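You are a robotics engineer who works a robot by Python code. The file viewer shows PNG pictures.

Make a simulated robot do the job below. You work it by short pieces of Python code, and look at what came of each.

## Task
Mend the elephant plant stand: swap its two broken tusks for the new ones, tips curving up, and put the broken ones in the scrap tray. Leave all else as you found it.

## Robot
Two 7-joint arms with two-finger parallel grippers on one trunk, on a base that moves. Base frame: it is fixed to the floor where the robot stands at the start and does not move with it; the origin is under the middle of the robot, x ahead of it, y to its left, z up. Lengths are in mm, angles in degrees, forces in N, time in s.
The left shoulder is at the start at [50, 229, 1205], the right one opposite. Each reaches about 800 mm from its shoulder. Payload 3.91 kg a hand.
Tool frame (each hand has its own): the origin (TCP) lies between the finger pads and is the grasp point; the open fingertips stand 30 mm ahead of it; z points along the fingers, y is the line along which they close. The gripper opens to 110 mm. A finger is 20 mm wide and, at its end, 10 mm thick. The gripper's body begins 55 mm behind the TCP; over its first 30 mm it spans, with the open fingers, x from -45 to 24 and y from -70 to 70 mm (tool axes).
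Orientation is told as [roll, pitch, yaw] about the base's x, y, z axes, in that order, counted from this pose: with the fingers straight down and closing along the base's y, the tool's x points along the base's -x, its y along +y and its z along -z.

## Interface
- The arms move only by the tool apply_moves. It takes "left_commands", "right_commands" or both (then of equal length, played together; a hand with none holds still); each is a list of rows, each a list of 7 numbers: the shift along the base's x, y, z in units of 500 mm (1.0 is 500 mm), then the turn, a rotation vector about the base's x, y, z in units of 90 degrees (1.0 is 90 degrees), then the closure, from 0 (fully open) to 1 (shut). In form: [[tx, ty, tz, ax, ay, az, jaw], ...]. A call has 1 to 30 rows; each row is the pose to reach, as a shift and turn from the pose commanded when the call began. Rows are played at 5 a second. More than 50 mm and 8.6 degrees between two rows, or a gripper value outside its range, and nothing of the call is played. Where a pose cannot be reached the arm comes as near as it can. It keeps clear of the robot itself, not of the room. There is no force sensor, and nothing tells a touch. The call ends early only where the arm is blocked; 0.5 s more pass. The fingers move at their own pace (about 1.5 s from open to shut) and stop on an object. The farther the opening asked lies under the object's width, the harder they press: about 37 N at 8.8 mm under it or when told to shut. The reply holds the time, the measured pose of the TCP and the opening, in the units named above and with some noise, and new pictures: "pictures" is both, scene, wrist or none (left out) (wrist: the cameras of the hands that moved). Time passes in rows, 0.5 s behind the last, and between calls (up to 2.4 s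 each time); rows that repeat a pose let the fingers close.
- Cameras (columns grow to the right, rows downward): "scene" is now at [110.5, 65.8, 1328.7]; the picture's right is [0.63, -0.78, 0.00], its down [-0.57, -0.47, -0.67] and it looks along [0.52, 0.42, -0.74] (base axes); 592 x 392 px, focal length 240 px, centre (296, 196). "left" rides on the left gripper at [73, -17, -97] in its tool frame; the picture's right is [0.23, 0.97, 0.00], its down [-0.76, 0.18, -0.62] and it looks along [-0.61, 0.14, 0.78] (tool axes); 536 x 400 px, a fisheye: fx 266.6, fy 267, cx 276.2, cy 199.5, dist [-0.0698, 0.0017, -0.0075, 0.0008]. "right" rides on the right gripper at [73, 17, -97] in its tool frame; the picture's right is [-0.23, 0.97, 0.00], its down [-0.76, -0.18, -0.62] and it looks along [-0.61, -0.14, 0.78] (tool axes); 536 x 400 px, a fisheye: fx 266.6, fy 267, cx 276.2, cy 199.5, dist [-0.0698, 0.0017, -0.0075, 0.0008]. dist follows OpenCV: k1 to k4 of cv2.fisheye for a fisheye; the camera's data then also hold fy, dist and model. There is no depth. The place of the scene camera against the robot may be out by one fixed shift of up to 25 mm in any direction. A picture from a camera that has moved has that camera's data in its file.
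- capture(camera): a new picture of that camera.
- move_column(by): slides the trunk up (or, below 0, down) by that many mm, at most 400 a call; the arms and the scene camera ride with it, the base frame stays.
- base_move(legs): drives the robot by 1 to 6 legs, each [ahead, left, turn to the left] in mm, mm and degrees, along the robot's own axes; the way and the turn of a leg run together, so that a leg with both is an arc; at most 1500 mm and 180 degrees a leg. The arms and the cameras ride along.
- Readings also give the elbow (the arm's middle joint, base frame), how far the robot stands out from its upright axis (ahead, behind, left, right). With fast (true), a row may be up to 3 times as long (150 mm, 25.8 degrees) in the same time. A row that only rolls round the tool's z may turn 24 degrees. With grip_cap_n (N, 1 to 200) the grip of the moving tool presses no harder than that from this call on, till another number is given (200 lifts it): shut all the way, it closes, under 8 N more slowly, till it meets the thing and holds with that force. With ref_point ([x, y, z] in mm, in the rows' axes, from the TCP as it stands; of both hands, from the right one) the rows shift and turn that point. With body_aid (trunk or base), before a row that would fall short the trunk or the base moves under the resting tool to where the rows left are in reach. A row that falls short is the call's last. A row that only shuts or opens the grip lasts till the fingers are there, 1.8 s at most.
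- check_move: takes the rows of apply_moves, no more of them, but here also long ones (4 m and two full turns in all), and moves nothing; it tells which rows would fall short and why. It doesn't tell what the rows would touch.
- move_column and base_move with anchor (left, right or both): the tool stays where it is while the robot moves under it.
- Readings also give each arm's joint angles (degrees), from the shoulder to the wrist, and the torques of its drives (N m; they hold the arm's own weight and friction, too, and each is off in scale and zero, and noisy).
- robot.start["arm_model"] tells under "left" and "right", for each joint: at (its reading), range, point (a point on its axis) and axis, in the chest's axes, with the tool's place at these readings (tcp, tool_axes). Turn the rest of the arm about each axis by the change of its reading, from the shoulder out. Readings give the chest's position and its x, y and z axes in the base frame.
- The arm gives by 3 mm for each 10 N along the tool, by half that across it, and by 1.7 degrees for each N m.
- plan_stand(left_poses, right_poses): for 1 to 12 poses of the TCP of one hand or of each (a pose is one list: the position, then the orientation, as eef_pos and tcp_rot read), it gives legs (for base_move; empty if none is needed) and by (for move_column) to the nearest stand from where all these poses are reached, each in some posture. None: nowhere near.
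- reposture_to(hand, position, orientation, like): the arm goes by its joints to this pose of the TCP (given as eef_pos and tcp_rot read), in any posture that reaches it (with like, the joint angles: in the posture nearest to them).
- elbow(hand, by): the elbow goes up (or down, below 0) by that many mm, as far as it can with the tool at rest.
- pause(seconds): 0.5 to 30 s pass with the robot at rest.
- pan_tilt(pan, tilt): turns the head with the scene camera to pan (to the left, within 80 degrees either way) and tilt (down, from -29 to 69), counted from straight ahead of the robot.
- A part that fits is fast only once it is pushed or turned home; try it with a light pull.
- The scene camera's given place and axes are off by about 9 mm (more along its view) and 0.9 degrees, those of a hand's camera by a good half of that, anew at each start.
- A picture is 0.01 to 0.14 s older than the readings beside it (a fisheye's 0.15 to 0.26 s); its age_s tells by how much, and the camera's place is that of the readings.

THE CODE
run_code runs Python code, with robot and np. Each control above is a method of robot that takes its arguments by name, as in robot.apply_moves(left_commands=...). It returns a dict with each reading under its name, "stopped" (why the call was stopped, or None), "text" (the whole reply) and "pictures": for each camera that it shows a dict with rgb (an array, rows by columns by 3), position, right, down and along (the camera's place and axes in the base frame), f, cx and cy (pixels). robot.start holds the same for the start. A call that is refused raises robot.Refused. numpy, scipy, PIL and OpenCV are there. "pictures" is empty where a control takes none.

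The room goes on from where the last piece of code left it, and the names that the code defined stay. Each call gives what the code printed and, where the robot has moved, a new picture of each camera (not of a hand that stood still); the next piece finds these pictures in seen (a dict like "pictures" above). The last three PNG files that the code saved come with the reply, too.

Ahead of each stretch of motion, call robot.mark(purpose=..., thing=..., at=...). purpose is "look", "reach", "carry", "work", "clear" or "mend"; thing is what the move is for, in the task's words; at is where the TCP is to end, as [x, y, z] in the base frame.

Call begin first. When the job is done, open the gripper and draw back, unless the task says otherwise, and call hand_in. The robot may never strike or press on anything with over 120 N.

Request:
begin()

```text
The code runs in /workdir/runs/start0.
time_s: 0.0
left_eef_pos: [297.5, 458.8, 1146.3]
left_tcp_rot: [0.0, 0.1, -0.1]
left_grip_width: 110.0
left_joint angles: [35.3, 110.5, -22.1, 114.6, 111.4, -96.0, 15.8]
left_joint torques: [3.95, 9.24, 5.42, -2.17, -0.05, -0.06, 0.02]
left_elbow: [6.0, 517.4, 1299.5]
right_eef_pos: [416.3, 18.2, 1140.8]
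right_tcp_rot: [0.0, 0.0, 0.0]
right_grip_width: 110.0
right_joint angles: [98.8, 10.7, -77.7, 90.3, -81.0, 103.7, -98.4]
right_joint torques: [13.26, 0.29, 5.63, -1.01, -0.22, -0.21, 0.01]
right_elbow: [355.1, -269.8, 1255.9]
trunk travel left (down, up): [-425.0, 78.0]
robot x, y, heading: [0.6, -2.5, -0.1]
stands out: [461.0, 295.0, 587.0, 327.0]
chest position: [-0.4, -0.8, 1204.4]
chest axes: [[1.0, 0.0, 0.0], [0.0, 1.0, 0.0], [0.0, 0.0, 1.0]]
head pan, tilt: [39.0, 47.7]
at 0 s; pictures: scene, right, left
```

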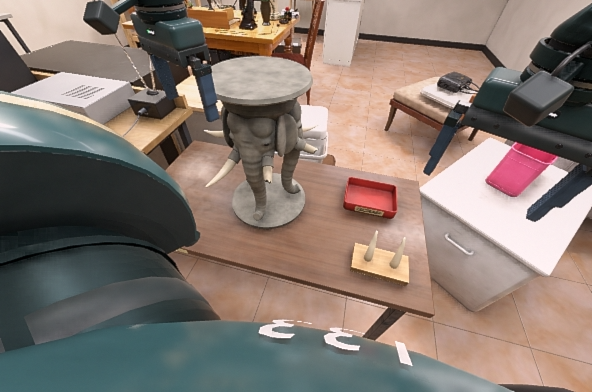

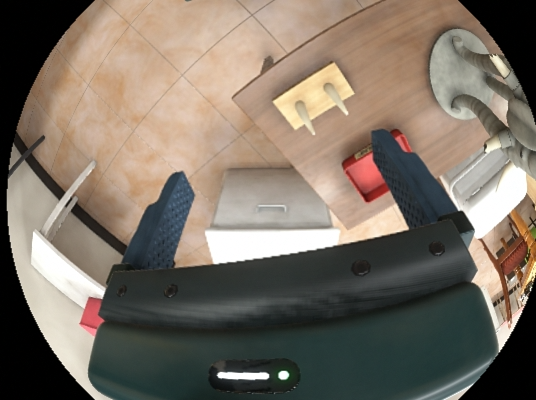

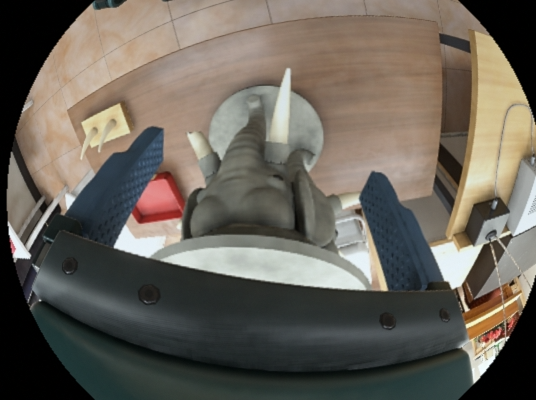

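```python
from PIL import Image
import cv2, json
st=robot.start
print({k:v for k,v in st.items() if k not in('pictures','text')})
for k,p in st['pictures'].items():
    print(k,{a:b for a,b in p.items() if a!='rgb'})
def save(p,name,box=None,s=3):
    im=Image.fromarray(p['rgb'] if isinstance(p,dict) else p)
    if box: im=im.crop(box)
    im=im.resize((int(im.width*s),int(im.height*s)),Image.BICUBIC)
    im.save(name)
P0=st['pictures']
save(P0['scene'],'a.png',(170,40,450,320),4)
save(P0['left'],'b.png',(140,40,400,300),4)
save(P0['right'],'c.png',(260,0,536,240),4)
```

```text
{'stopped': None, 'time_s': 0.0, 'left_eef_pos': [297.5, 458.8, 1146.3], 'left_tcp_rot': [0.0, 0.1, -0.1], 'left_grip_width': 110.0, 'left_joint angles': [35.3, 110.5, -22.1, 114.6, 111.4, -96.0, 15.8], 'left_joint torques': [3.95, 9.24, 5.42, -2.17, -0.05, -0.06, 0.02], 'left_elbow': [6.0, 517.4, 1299.5], 'right_eef_pos': [416.3, 18.2, 1140.8], 'right_tcp_rot': [0.0, 0.0, 0.0], 'right_grip_width': 110.0, 'right_joint angles': [98.8, 10.7, -77.7, 90.3, -81.0, 103.7, -98.4], 'right_joint torques': [13.26, 0.29, 5.63, -1.01, -0.22, -0.21, 0.01], 'right_elbow': [355.1, -269.8, 1255.9], 'trunk travel left (down, up)': [-425.0, 78.0], 'robot x, y, heading': [0.6, -2.5, -0.1], 'stands out': [461.0, 295.0, 587.0, 327.0], 'chest position': [-0.4, -0.8, 1204.4], 'chest axes': [[1.0, 0.0, 0.0], [0.0, 1.0, 0.0], [0.0, 0.0, 1.0]], 'head pan, tilt': [39.0, 47.7], 'arm_model': {'left': {'at': [35.29, 110.49, -22.13, 114.64, 111.4, -96.03, 15.81], 'range': [[-66.0, 170.0], [-23.0, 147.0], [-147.0, 147.0], [2.0, 144.0], [-164.0, 164.0], [-115.0, 115.0], [-172.0, 172.0]], 'point': [[50.0, 164.6, 0.0], [50.0, 229.0, 0.0], [31.2, 316.1, 26.6], [6.5, 522.0, 93.5], [102.7, 514.2, 110.9], [297.9, 459.0, 132.4], [297.9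, 459.0, 77.4]], 'axis': [[0.0, -1.0, 0.0], [0.8163, 0.0, 0.5777], [0.2022, -0.9367, -0.2857], [0.1938, 0.3243, -0.9259], [-0.9569, 0.2706, -0.1055], [-0.2721, -0.9623, 0.0001], [-0.0003, 0.0002, 1.0]], 'slides': [False, False, False, False, False, False, False], 'tcp': [298.0, 458.9, -57.6], 'tool_axes': [[-1.0, -0.0004, -0.0003], [-0.0004, 1.0, -0.0002], [0.0003, -0.0002, -1.0]]}, 'right': {'at': [98.82, 10.72, -77.73, 90.26, -81.02, 103.72, -98.43], 'range': [[-66.0, 170.0], [-23.0, 147.0], [-147.0, 147.0], [2.0, 144.0], [-164.0, 164.0], [-115.0, 115.0], [-172.0, 172.0]], 'point': [[50.0, -164.6, 0.0], [50.0, -229.0, 0.0], [140.3, -246.3, 14.0], [353.9, -267.5, 51.5], [387.1, -178.8, 77.3], [416.2, 17.2, 125.7], [416.2, 17.2, 70.7]], 'axis': [[0.0, -1.0, 0.0], [0.1533, 0.0, -0.9882], [0.9709, -0.186, 0.1506], [-0.1889, -0.2089, 0.9595], [0.1427, 0.9609, 0.2372], [-0.9892, 0.1468, 0.0], [0.0, 0.0001, -1.0]], 'slides': [False, False, False, False, False, False, False], 'tcp': [416.2, 17.2, -64.3], 'tool_axes': [[-1.0, 0.0002, 0.0], [0.0002, 1.0, 0.0001], [0.0, 0.0001, -1.0]]}}}
scene {'position': array([ 110.5,   65.8, 1328.7]), 'right': array([ 0.6293, -0.7772,  0.    ]), 'down': array([-0.5746, -0.4652, -0.6734]), 'along': array([ 0.5233,  0.4238, -0.7393]), 'f': 240.5, 'cx': 296.0, 'cy': 196.0, 'age_s': 0.077}
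right {'position': array([ 342.9,   34.8, 1238.5]), 'right': array([ 0.2277,  0.9737, -0.001 ]), 'down': array([ 0.7625, -0.1776,  0.6222]), 'along': array([ 0.6057, -0.1424, -0.7829]), 'f': 266.6, 'cx': 276.2, 'cy': 199.5, 'fy': 267.0, 'dist': array([-0.0698,  0.0017, -0.0075,  0.0008]), 'model': 'fisheye', 'age_s': 0.239}
left {'position': array([ 225.1,  442. , 1244.4]), 'right': array([-0.228 ,  0.9737,  0.0019]), 'down': array([0.7611, 0.1771, 0.624 ]), 'along': array([ 0.6072,  0.1438, -0.7814]), 'f': 266.6, 'cx': 276.2, 'cy': 199.5, 'fy': 267.0, 'dist': array([-0.0698,  0.0017, -0.0075,  0.0008]), 'model': 'fisheye', 'age_s': 0.175}
at 0 s; pictures: a.png, b.png, c.png
```

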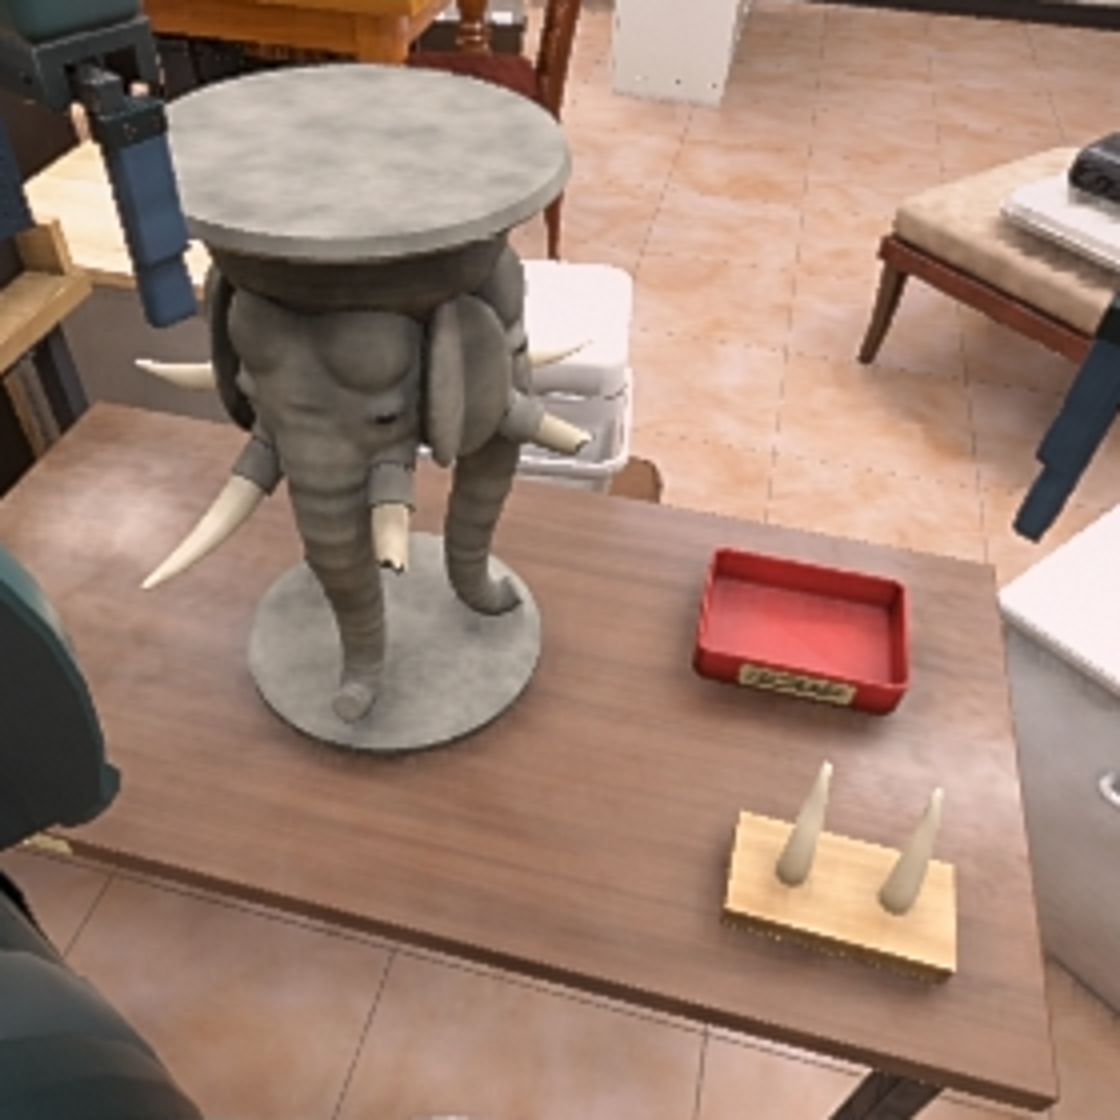

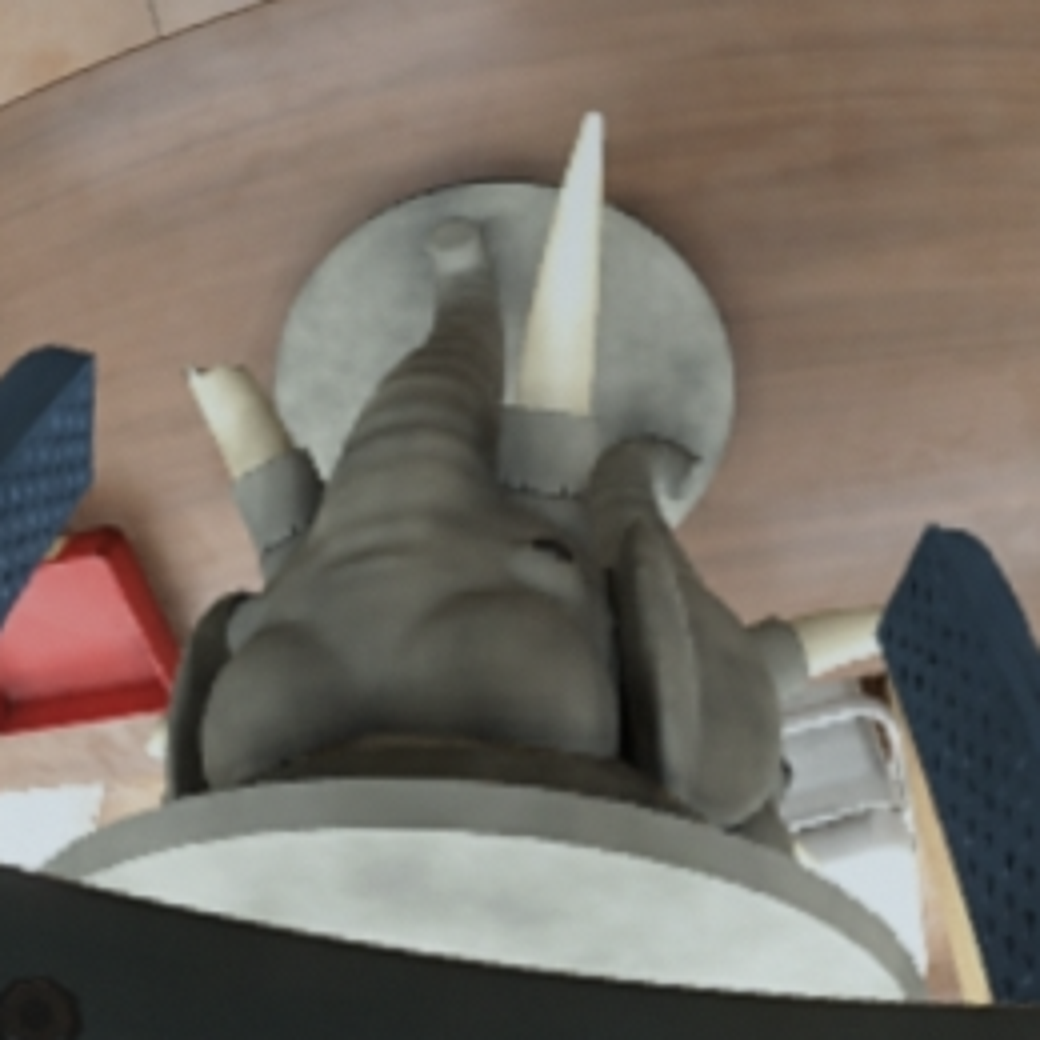

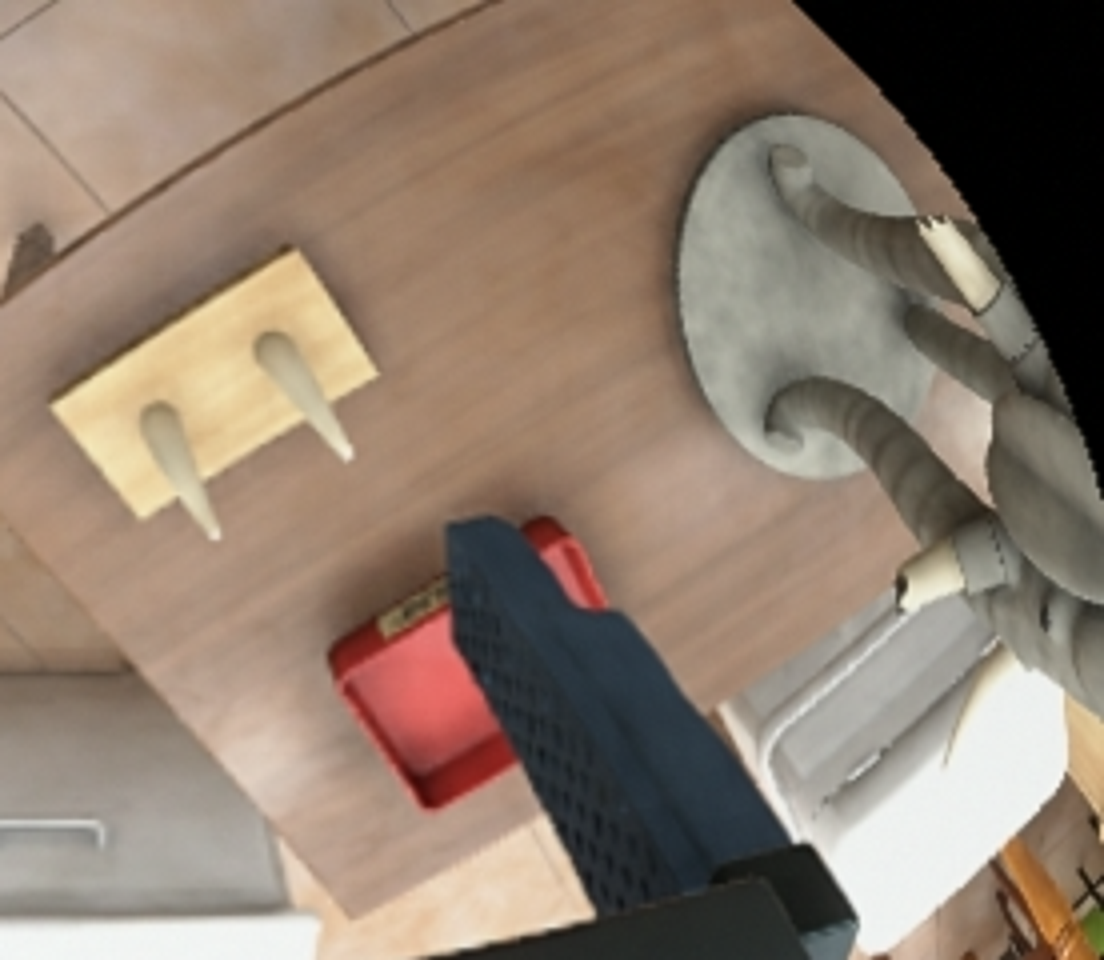

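```python
from scipy.spatial.transform import Rotation as Rot
from scipy.optimize import least_squares
def ray(p,u,v):
    if p.get('model')=='fisheye':
        x=(u-p['cx'])/p['f']; y=(v-p['cy'])/p['fy']
        td=np.hypot(x,y); k=p['dist']; t=td
        for _ in range(20):
            f=t*(1+k[0]*t**2+k[1]*t**4+k[2]*t**6+k[3]*t**8)-td
            df=1+3*k[0]*t**2+5*k[1]*t**4+7*k[2]*t**6+9*k[3]*t**8
            t-=f/df
        s=np.sin(t)/max(td,1e-9)
        d=np.array([x*s,y*s,np.cos(t)])
    else:
        d=np.array([(u-p['cx'])/p['f'],(v-p['cy'])/p['f'],1.]); d/=np.linalg.norm(d)
    w=d[0]*np.array(p['right'])+d[1]*np.array(p['down'])+d[2]*np.array(p['along'])
    return np.array(p['position'],float),w/np.linalg.norm(w)
def proj(p,X):
    X=np.asarray(X,float); D=X-np.array(p['position'])
    x=D@np.array(p['right']);y=D@np.array(p['down']);z=D@np.array(p['along'])
    if p.get('model')=='fisheye':
        r=np.hypot(x,y); t=np.arctan2(r,z); k=p['dist']
        td=t*(1+k[0]*t**2+k[1]*t**4+k[2]*t**6+k[3]*t**8)
        return np.stack([p['cx']+p['f']*td*x/np.maximum(r,1e-9),p['cy']+p['fy']*td*y/np.maximum(r,1e-9)],-1)
    return np.stack([p['cx']+p['f']*x/z,p['cy']+p['f']*y/z],-1)
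def tri(obs):
    A=np.zeros((3,3));b=np.zeros(3);rs=[]
    for p,u,v in obs:
        o,d=ray(p,u,v);M=np.eye(3)-np.outer(d,d);A+=M;b+=M@o;rs.append((o,M))
    X=np.linalg.solve(A,b)
    return X.round(1),[round(float(np.linalg.norm(M@(X-o))),1) for o,M in rs]
def onz(p,u,v,z):
    o,d=ray(p,u,v);return (o+d*(z-o[2])/d[2]).round(1)
def avg(cam,n=6):
    ps=[robot.capture(camera=cam)['pictures'][cam] for _ in range(n)]
    p=dict(ps[-1]); p['rgb']=np.mean([q['rgb'].astype(float) for q in ps],0).round().astype(np.uint8)
    for k in('position','right','down','along'):
        p[k]=np.mean([q[k] for q in ps],0)
    print(cam,np.std([q['position'] for q in ps],0).round(2))
    return p
S0=avg('scene');L0=avg('left');R0=avg('right')
from PIL import ImageDraw
def grid(p,name,box,s=8,step=10,pts=None,lines=None):
    im=Image.fromarray(p['rgb']).crop(box); im=im.resize((im.width*s,im.height*s),Image.BICUBIC)
    d=ImageDraw.Draw(im)
    if step:
      for u in range((box[0]//step+1)*step,box[2],step):
        x=(u+.5-box[0])*s; d.line([(x,0),(x,8)],fill=(255,255,0)); d.text((x+2,8),str(u),fill=(255,255,0))
        for v in range((box[1]//step+1)*step,box[3],step):
            y=(v+.5-box[1])*s; d.ellipse([x-1,y-1,x+1,y+1],fill=(0,255,255))
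      for v in range((box[1]//step+1)*step,box[3],step):
        y=(v+.5-box[1])*s; d.line([(0,y),(8,y)],fill=(255,255,0)); d.text((10,y-5),str(v),fill=(255,255,0))
    if pts is not None:
        for X in pts:
            u,v=proj(p,X); x=(u+.5-box[0])*s;y=(v+.5-box[1])*s
            d.line([(x-5,y),(x+5,y)],fill=(255,0,0));d.line([(x,y-5),(x,y+5)],fill=(255,0,0))
    if lines is not None:
        for L in lines:
            uv=proj(p,L); d.line([((u+.5-box[0])*s,(v+.5-box[1])*s) for u,v in uv],fill=(0,255,0))
    im.save(name)
grid(S0,'a.png',(195,110,330,235),8)
grid(L0,'b.png',(175,55,375,225),6)
grid(R0,'c.png',(420,20,536,200),6)
```

```text
scene [0. 0. 0.]
left [0. 0. 0.]
right [0. 0. 0.]
at 0 s; pictures: a.png, b.png, c.png
```

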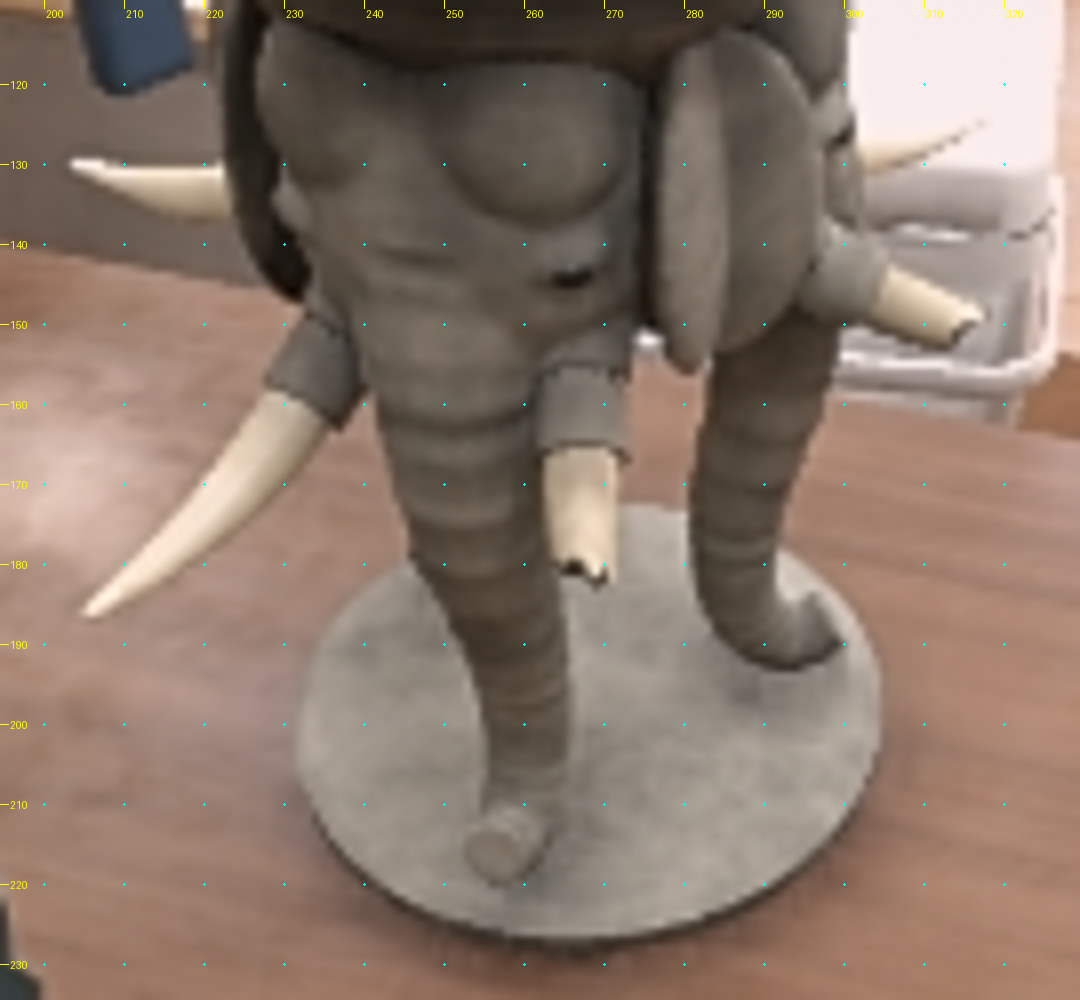

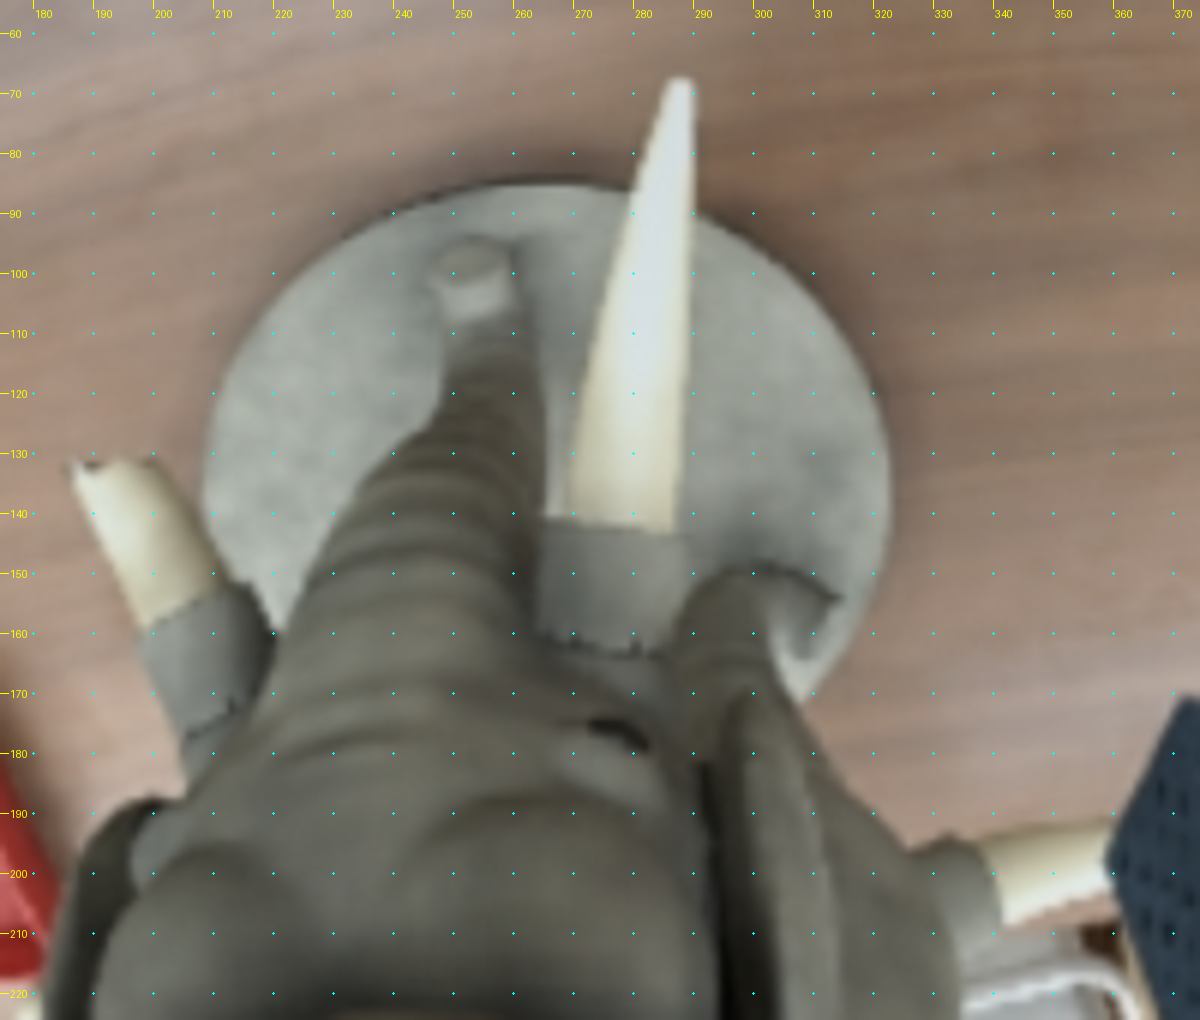

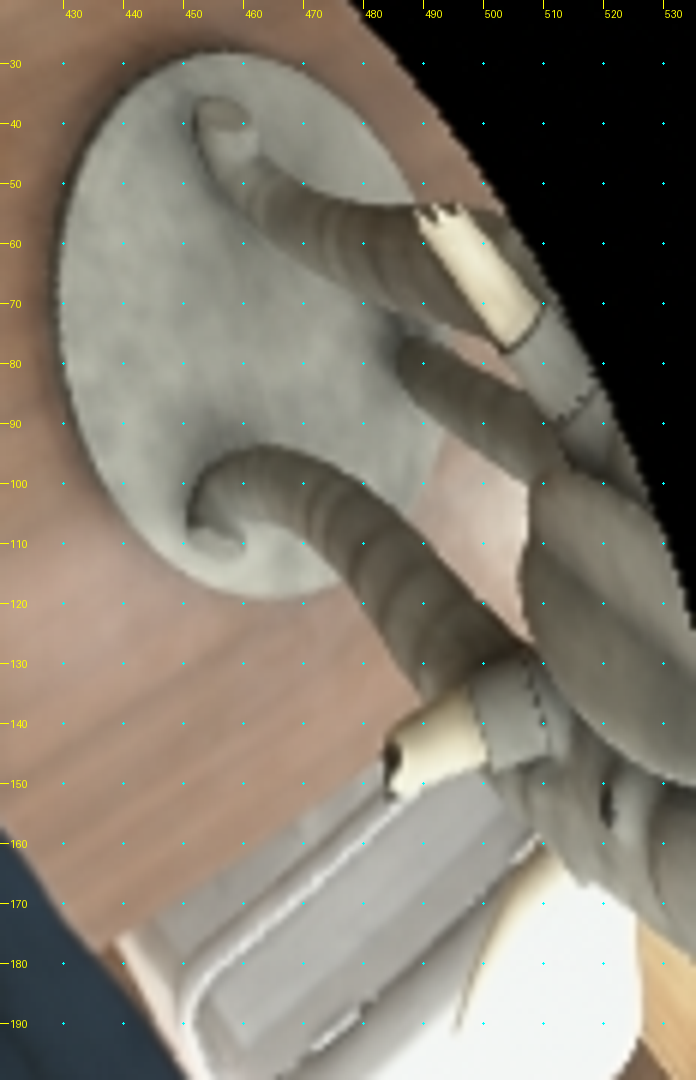

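```python
grid(S0,'a.png',(335,165,440,300),9)
grid(R0,'b.png',(265,50,425,210),7)
grid(L0,'c.png',(65,90,195,235),8)
print('A mouth',tri([(S0,267,165.5),(L0,205.5,155),(R0,506.5,73.5)]))
print('A end',tri([(S0,267.3,180.5),(L0,193.5,131.5),(R0,493,55)]))
print('A collar back',tri([(S0,267.5,156),(L0,212,171),(R0,515,86.5)]))
print('B mouth',tri([(S0,304.5,146),(R0,499,140.5)]))
print('B end',tri([(S0,314.5,150.3),(R0,485,148)]))
print('good mouth',tri([(S0,232.5,160.5),(L0,278,142)]))
print('good tip',tri([(S0,205.3,186),(L0,288,68)]))
print('trunk tip',tri([(S0,256.3,215.5),(L0,252.5,98.3),(R0,456.5,38.5)]))
print('B good tip',tri([(S0,317.5,125),(R0,495.5,192)]))
```

```text
A mouth (array([406.3, 391.1, 949.7]), [6.9, 2.8, 5.1])
A end (array([381.6, 368.4, 934.4]), [5.7, 1.7, 4.6])
A collar back (array([422.7, 404. , 961.6]), [6.9, 4.0, 4.5])
B mouth (array([532.5, 378.3, 946.2]), [1.9, 1.9])
B end (array([560.1, 363.9, 922.6]), [2.2, 2.2])
good mouth (array([368.4, 477.3, 950.7]), [2.8, 2.8])
good tip (array([276.1, 466.7, 941.8]), [3.0, 3.0])
trunk tip (array([381.1, 433.4, 746.2]), [8.2, 1.6, 7.1])
B good tip (array([675.7, 436.7, 920.4]), [0.5, 0.5])
at 0 s; pictures: a.png, b.png, c.png
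```

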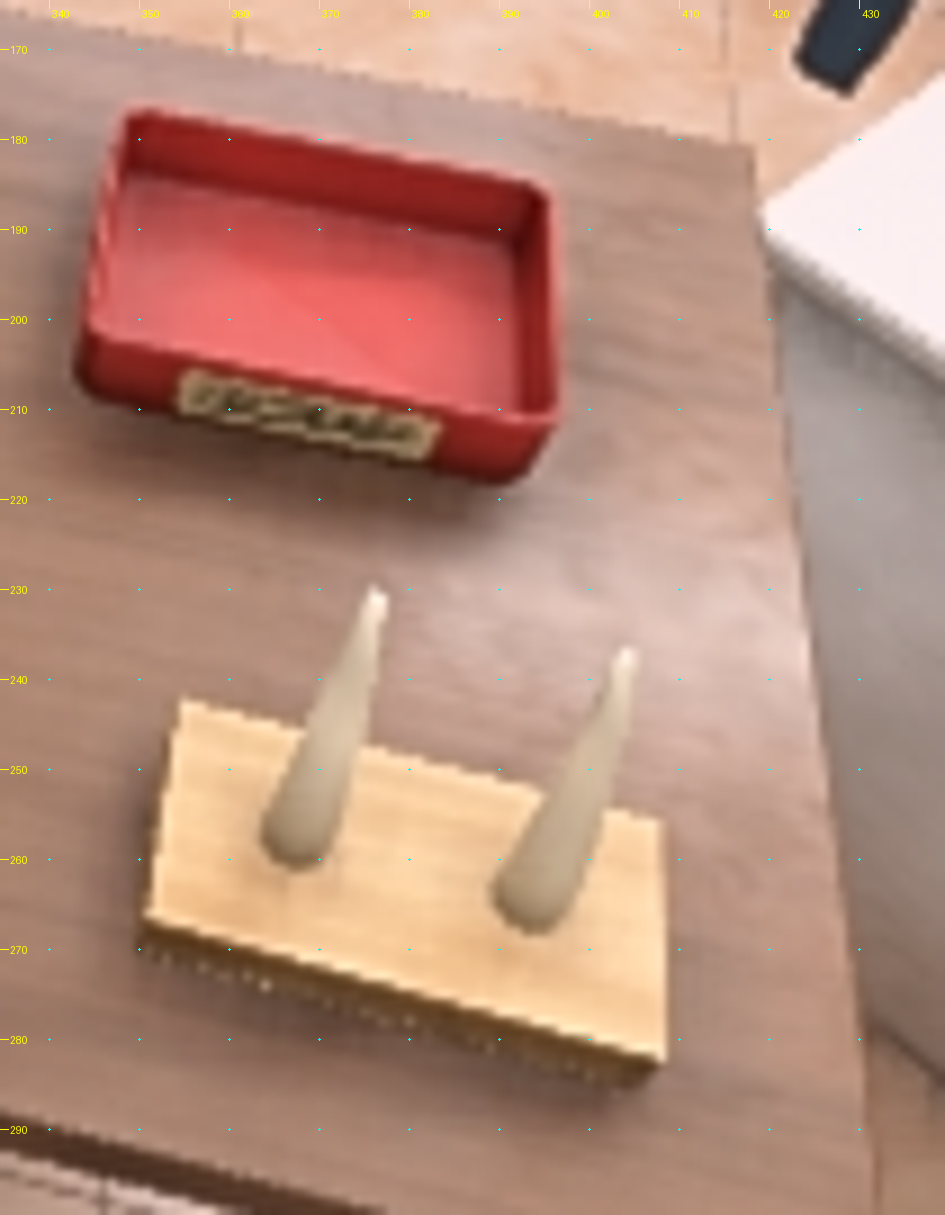

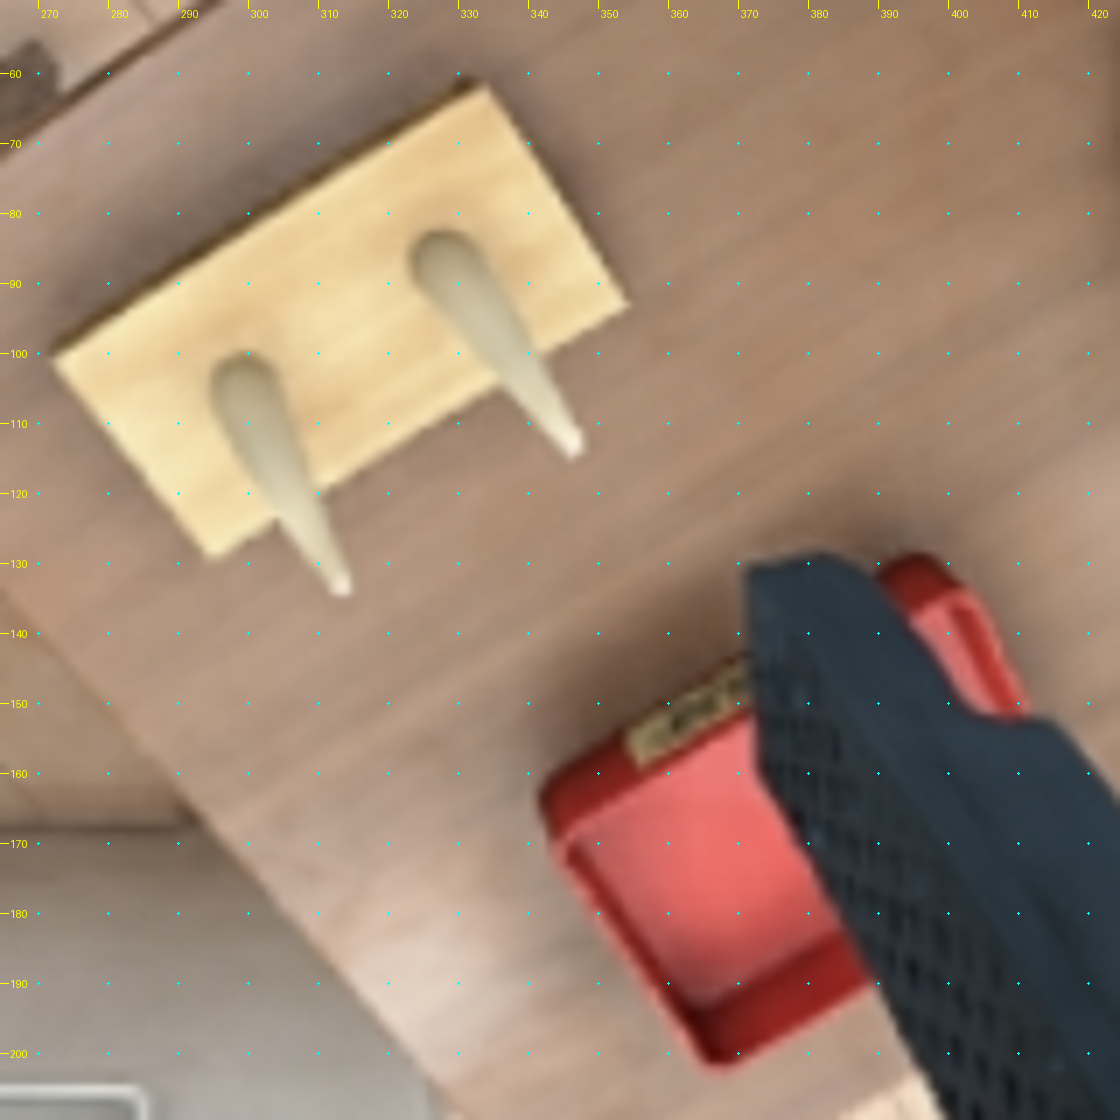

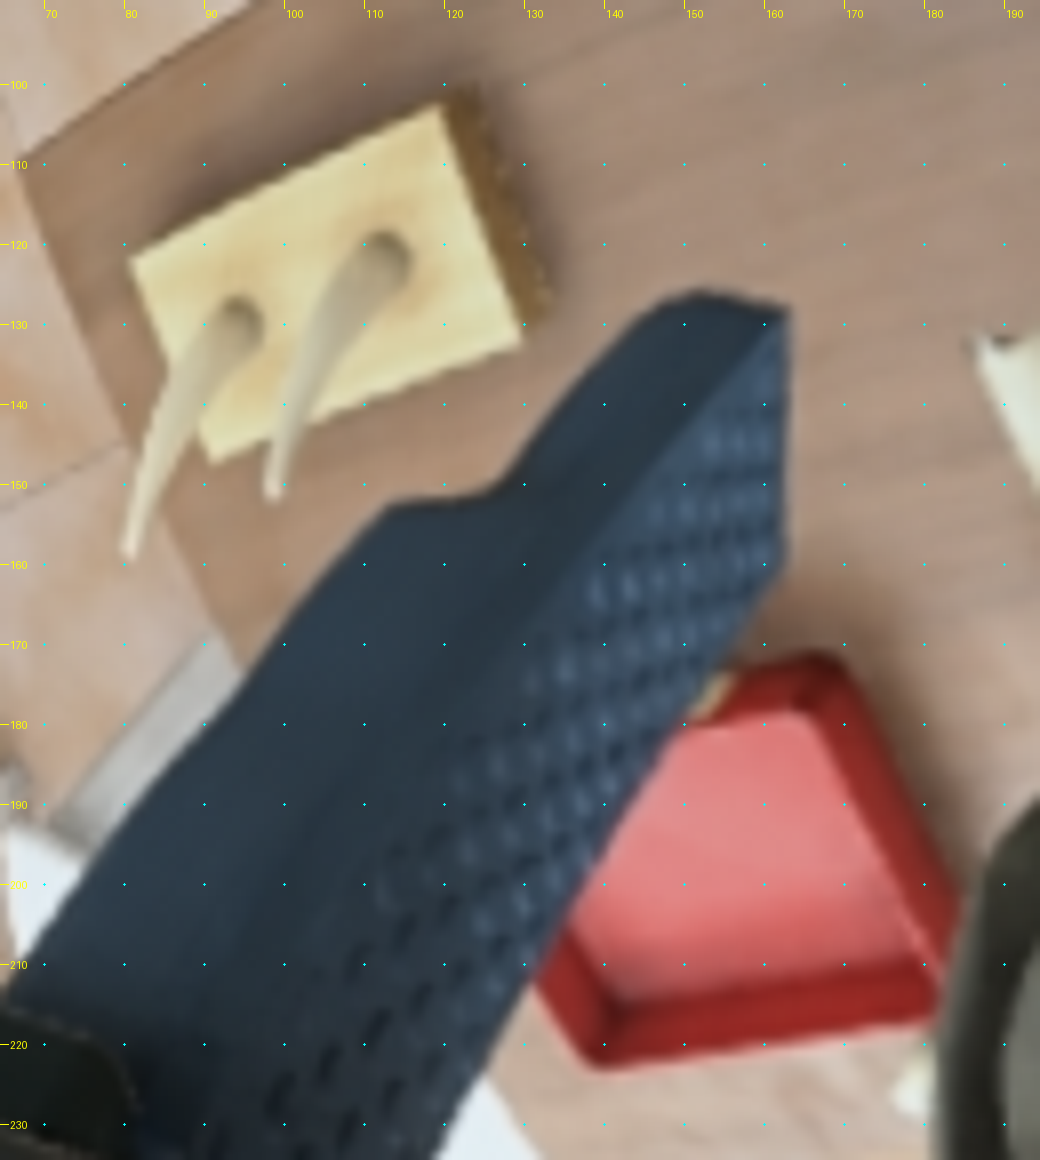

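```python
# camera correction params in the camera's own axes: shift(3), rotvec(3)
def corr(p,c):
    q=dict(p); M=np.array([p['right'],p['down'],p['along']],float).T
    U,_,Vt=np.linalg.svd(M);M=U@Vt
    q['position']=np.array(p['position'],float)+M@c[:3]
    M2=M@Rot.from_rotvec(np.radians(c[3:6])).as_matrix()
    q['right'],q['down'],q['along']=M2.T
    return q
VIEWS={'S0':('scene',S0),'L0':('left',L0),'R0':('right',R0)}
OBS={
'c1':dict(S0=(350.5,266.5),R0=(334,61.5),L0=(119.5,102)),
'c2':dict(S0=(408.5,282.3),R0=(271.5,101),L0=(80.5,122)),
'c3':dict(S0=(408.3,256),R0=(295,129.7),L0=(91,147.5)),
'c4':dict(S0=(354.7,242.2),R0=(354.7,93),L0=(129.7,132.8)),
'T1tip':dict(S0=(376.3,230.5),R0=(346.5,113.5),L0=(98.5,151.5)),
'T2tip':dict(S0=(404,237.3),R0=(313.2,133.5),L0=(80.5,158.7)),
'T1base':dict(S0=(367.5,257),R0=(327.7,87),L0=(112.5,121.7)),
'T2base':dict(S0=(393.5,264),R0=(299.3,104.5),L0=(94.3,129.5)),
'tabNR':dict(S0=(433.5,316),R0=(232,97),L0=(67,109)),
'tabFR':dict(S0=(418.3,181),R0=(348,229)),
'trayFR':dict(S0=(395,185.5),R0=(367,201.5),L0=(138.5,222.5)),
'Amouth':dict(S0=(267,166),L0=(205.5,155),R0=(506.5,73.5)),
'Aend':dict(S0=(267.3,180.5),L0=(193.5,131.5),R0=(493,55)),
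'Bmouth':dict(S0=(304.5,146),R0=(499,140.5)),
'Bend':dict(S0=(314.5,150.3),R0=(485,148)),
'Gmouth':dict(S0=(232.5,160.5),L0=(278,142)),
'Gtip':dict(S0=(205.3,186),L0=(288,68)),
'trunk':dict(S0=(256.3,215.5),L0=(252.5,98.3),R0=(456.5,38.5)),
'G2tip':dict(S0=(317.5,125),R0=(495.5,192)),
}
def BA(VIEWS,OBS,extra=None,show=True):
    names=list(OBS); cams=['scene','left','right']
    X0=[tri([(VIEWS[v][1],*uv) for v,uv in OBS[n].items()])[0] for n in names]
    sig={'scene':[14,14,16,.6,.6,.6],'left':[3,3,4,.35,.35,.35],'right':[3,3,4,.35,.35,.35]}
    def f(x):
        C={c:x[6*i:6*i+6] for i,c in enumerate(cams)}
        X={n:x[18+3*i:21+3*i] for i,n in enumerate(names)}
        V={k:corr(p,C[c]) for k,(c,p) in VIEWS.items()}
        r=[C[c]/np.array(sig[c]) for c in cams]
        for n in names:
            for v,uv in OBS[n].items(): r.append((proj(V[v],X[n])-np.array(uv))/0.6)
        if extra: r.append(np.array(extra(X,C)))
        return np.concatenate(r)
    s=least_squares(f,np.concatenate([np.zeros(18)]+X0),loss='soft_l1',f_scale=2)
    x=s.x
    C={c:x[6*i:6*i+6] for i,c in enumerate(cams)}
    X={n:x[18+3*i:21+3*i] for i,n in enumerate(names)}
    V={k:corr(p,C[c]) for k,(c,p) in VIEWS.items()}
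    cov=np.linalg.inv(s.jac.T@s.jac); sd=np.sqrt(np.diag(cov))
    if show:
        for i,c in enumerate(cams): print(c,C[c].round(2),sd[6*i:6*i+6].round(2))
        for i,n in enumerate(names): print(n,X[n].round(1),sd[18+3*i:21+3*i].round(1),{v:(proj(V[v],X[n])-np.array(uv)).round(1).tolist() for v,uv in OBS[n].items()})
    return C,X,V
def ex(X,C):
    return [(X[a][2]-X['c1'][2])/.5 for a in('c2','c3','c4','T1base','T2base')]+[(X['tabNR'][2]-X['tabFR'][2])/.5,(X['Amouth'][2]-X['Bmouth'][2])/1,(X['Amouth'][2]-X['Gmouth'][2])/1,(X['Gtip'][2]-X['G2tip'][2])/2]
C,X,V=BA(VIEWS,OBS,ex)
```

```text
scene [ 4.34  9.02 -9.62  0.32 -0.08 -1.18] [4.17 4.34 4.4  0.33 0.33 0.27]
left [-0.08  0.29  4.82  0.14  0.37  0.02] [2.98 2.45 3.81 0.27 0.33 0.26]
right [-0.15 -0.04 -4.37  0.04 -0.16  0.25] [2.85 2.53 3.84 0.27 0.3  0.26]
c1 [433.  128.1 724.4] [4.4 3.5 9. ] {'S0': [-0.0, -0.1], 'R0': [-0.0, -0.4], 'L0': [-0.1, 0.4]}
c2 [492.6 -10.5 724.4] [5.1 4.7 9. ] {'S0': [0.3, 0.0], 'R0': [0.3, -0.1], 'L0': [-0.1, -0.0]}
c3 [566.4  21.3 724.3] [6.  4.4 9. ] {'S0': [-0.1, -0.5], 'R0': [-0.2, -0.1], 'L0': [-0.2, -0.1]}
c4 [507.8 159.  724.4] [5.2 3.4 9. ] {'S0': [0.0, -0.4], 'R0': [-0.3, 0.3], 'L0': [0.3, -0.6]}
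T1tip [514.1 118.3 814.7] [5.  3.4 7.6] {'S0': [0.1, -0.3], 'R0': [-0.0, 0.1], 'L0': [0.0, -0.3]}
T2tip [541.2  54.2 814.6] [5.5 3.9 8. ] {'S0': [0.4, -0.2], 'R0': [0.2, -0.0], 'L0': [0.1, -0.3]}
T1base [485.9 105.9 724.4] [5.  3.7 9. ] {'S0': [-0.2, 0.7], 'R0': [0.1, 0.0], 'L0': [-0.0, 0.5]}
T2base [512.8  41.7 724.4] [5.3 4.2 9. ] {'S0': [-0.3, 0.7], 'R0': [-0.0, 0.1], 'L0': [0.1, 0.6]}
tabNR [470.1 -94.3 693.2] [ 5.3  5.9 10.7] {'S0': [-0.2, -0.4], 'R0': [-0.6, -0.2], 'L0': [0.2, 0.2]}
tabFR [923.8 116.6 693.2] [12.9  4.7 10.7] {'S0': [-0.1, 0.2], 'R0': [0.0, 0.1]}
trayFR [789.2 165.8 738.9] [9.6 3.9 9.9] {'S0': [0.0, 0.1], 'R0': [0.2, 0.2], 'L0': [-0.0, -0.2]}
Amouth [406.2 393.3 945.2] [3.8 3.2 5.6] {'S0': [0.1, 0.8], 'L0': [0.2, 0.5], 'R0': [-0.0, -0.4]}
Aend [381.7 370.5 930.6] [3.6 3.1 5.7] {'S0': [-0.1, 0.2], 'L0': [-0.0, -0.1], 'R0': [0.1, 0.3]}
Bmouth [532.6 378.8 945.4] [4.9 3.8 5.7] {'S0': [-0.4, -0.1], 'R0': [-0.5, 0.1]}
Bend [556.9 360.4 926.2] [6.2 5.3 7.3] {'S0': [-0.0, -0.0], 'R0': [-0.0, -0.0]}
Gmouth [368.5 480.1 944.5] [3.6 3.9 5.7] {'S0': [-0.6, -0.8], 'L0': [-0.3, -0.0]}
Gtip [276.9 470.9 926.1] [3.2 3.8 6.3] {'S0': [0.2, 0.1], 'L0': [0.1, -0.0]}
trunk [381.5 435.7 739. ] [4.1 4.2 9.1] {'S0': [0.4, 0.5], 'L0': [0.0, -0.3], 'R0': [0.6, 0.3]}
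G2tip [671.8 433.2 925.4] [7.3 5.4 6.5] {'S0': [0.4, -0.4], 'R0': [0.1, -0.3]}
at 0 s; pictures: none, as the robot has not moved
```

```python
grid(S0,'a.png',(190,45,330,125),8)
S=V['S0'];L=V['L0'];R=V['R0']
ctr=np.array([479.8,476.8])
def circ(c,r,z,n=72):
    t=np.linspace(0,2*np.pi,n);return np.stack([c[0]+r*np.cos(t),c[1]+r*np.sin(t),z+0*t],1)
# base disc
pts=[(S,231.7,200),(S,304.5,197),(S,265,227),(S,240,219),(S,295,215.5),(S,275,172.5),(L,208.3,137),(L,323,137),(L,266,85),(L,230,95),(L,305,97),(R,429,68),(R,457,28),(R,464,119),(R,440,105),(R,480,42)]
def f(x): return [np.linalg.norm(onz(p,u,v,x[2])[:2]-x[:2])-x[3] for p,u,v in pts]
s=least_squares(f,[480,477,705,100],diff_step=1e-2);print('base',s.x.round(1),s.fun.round(1))
for nm,uv in dict(FL=(348.5,176.5),FR=(395.5,185),NR=(396.5,211.5),NL=(343.5,201.5)).items(): print('tray',nm,onz(S,*uv,738))
for nm,uv in dict(FL=(194,141),NLx=(185,253),N2=(330,288.5)).items(): print('table',nm,onz(S,*uv,693))
grid(L0,'b.png',(130,200,400,310),4)
save(S0,'c.png',None,2)
```

```text
base [479.1 482.5 711.2 126.1] [ 0.1 -1.4 -0.   1.4 -4.5  2.8  2.4  0.6 -0.5  2.1  3.2  1.2  0.7 -0.9
  0.4 -6.3]
tray FL [723.8 315.2 738. ]
tray FR [794.2 166.  738. ]
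tray NR [682.5 112.5 738. ]
tray NL [608.7 263.8 738. ]
table FL [517.2 991.1 693. ]
table NLx [171.5 525.8 693. ]
table N2 [360.2 140.6 693. ]
at 0 s; pictures: a.png, b.png, c.png
```

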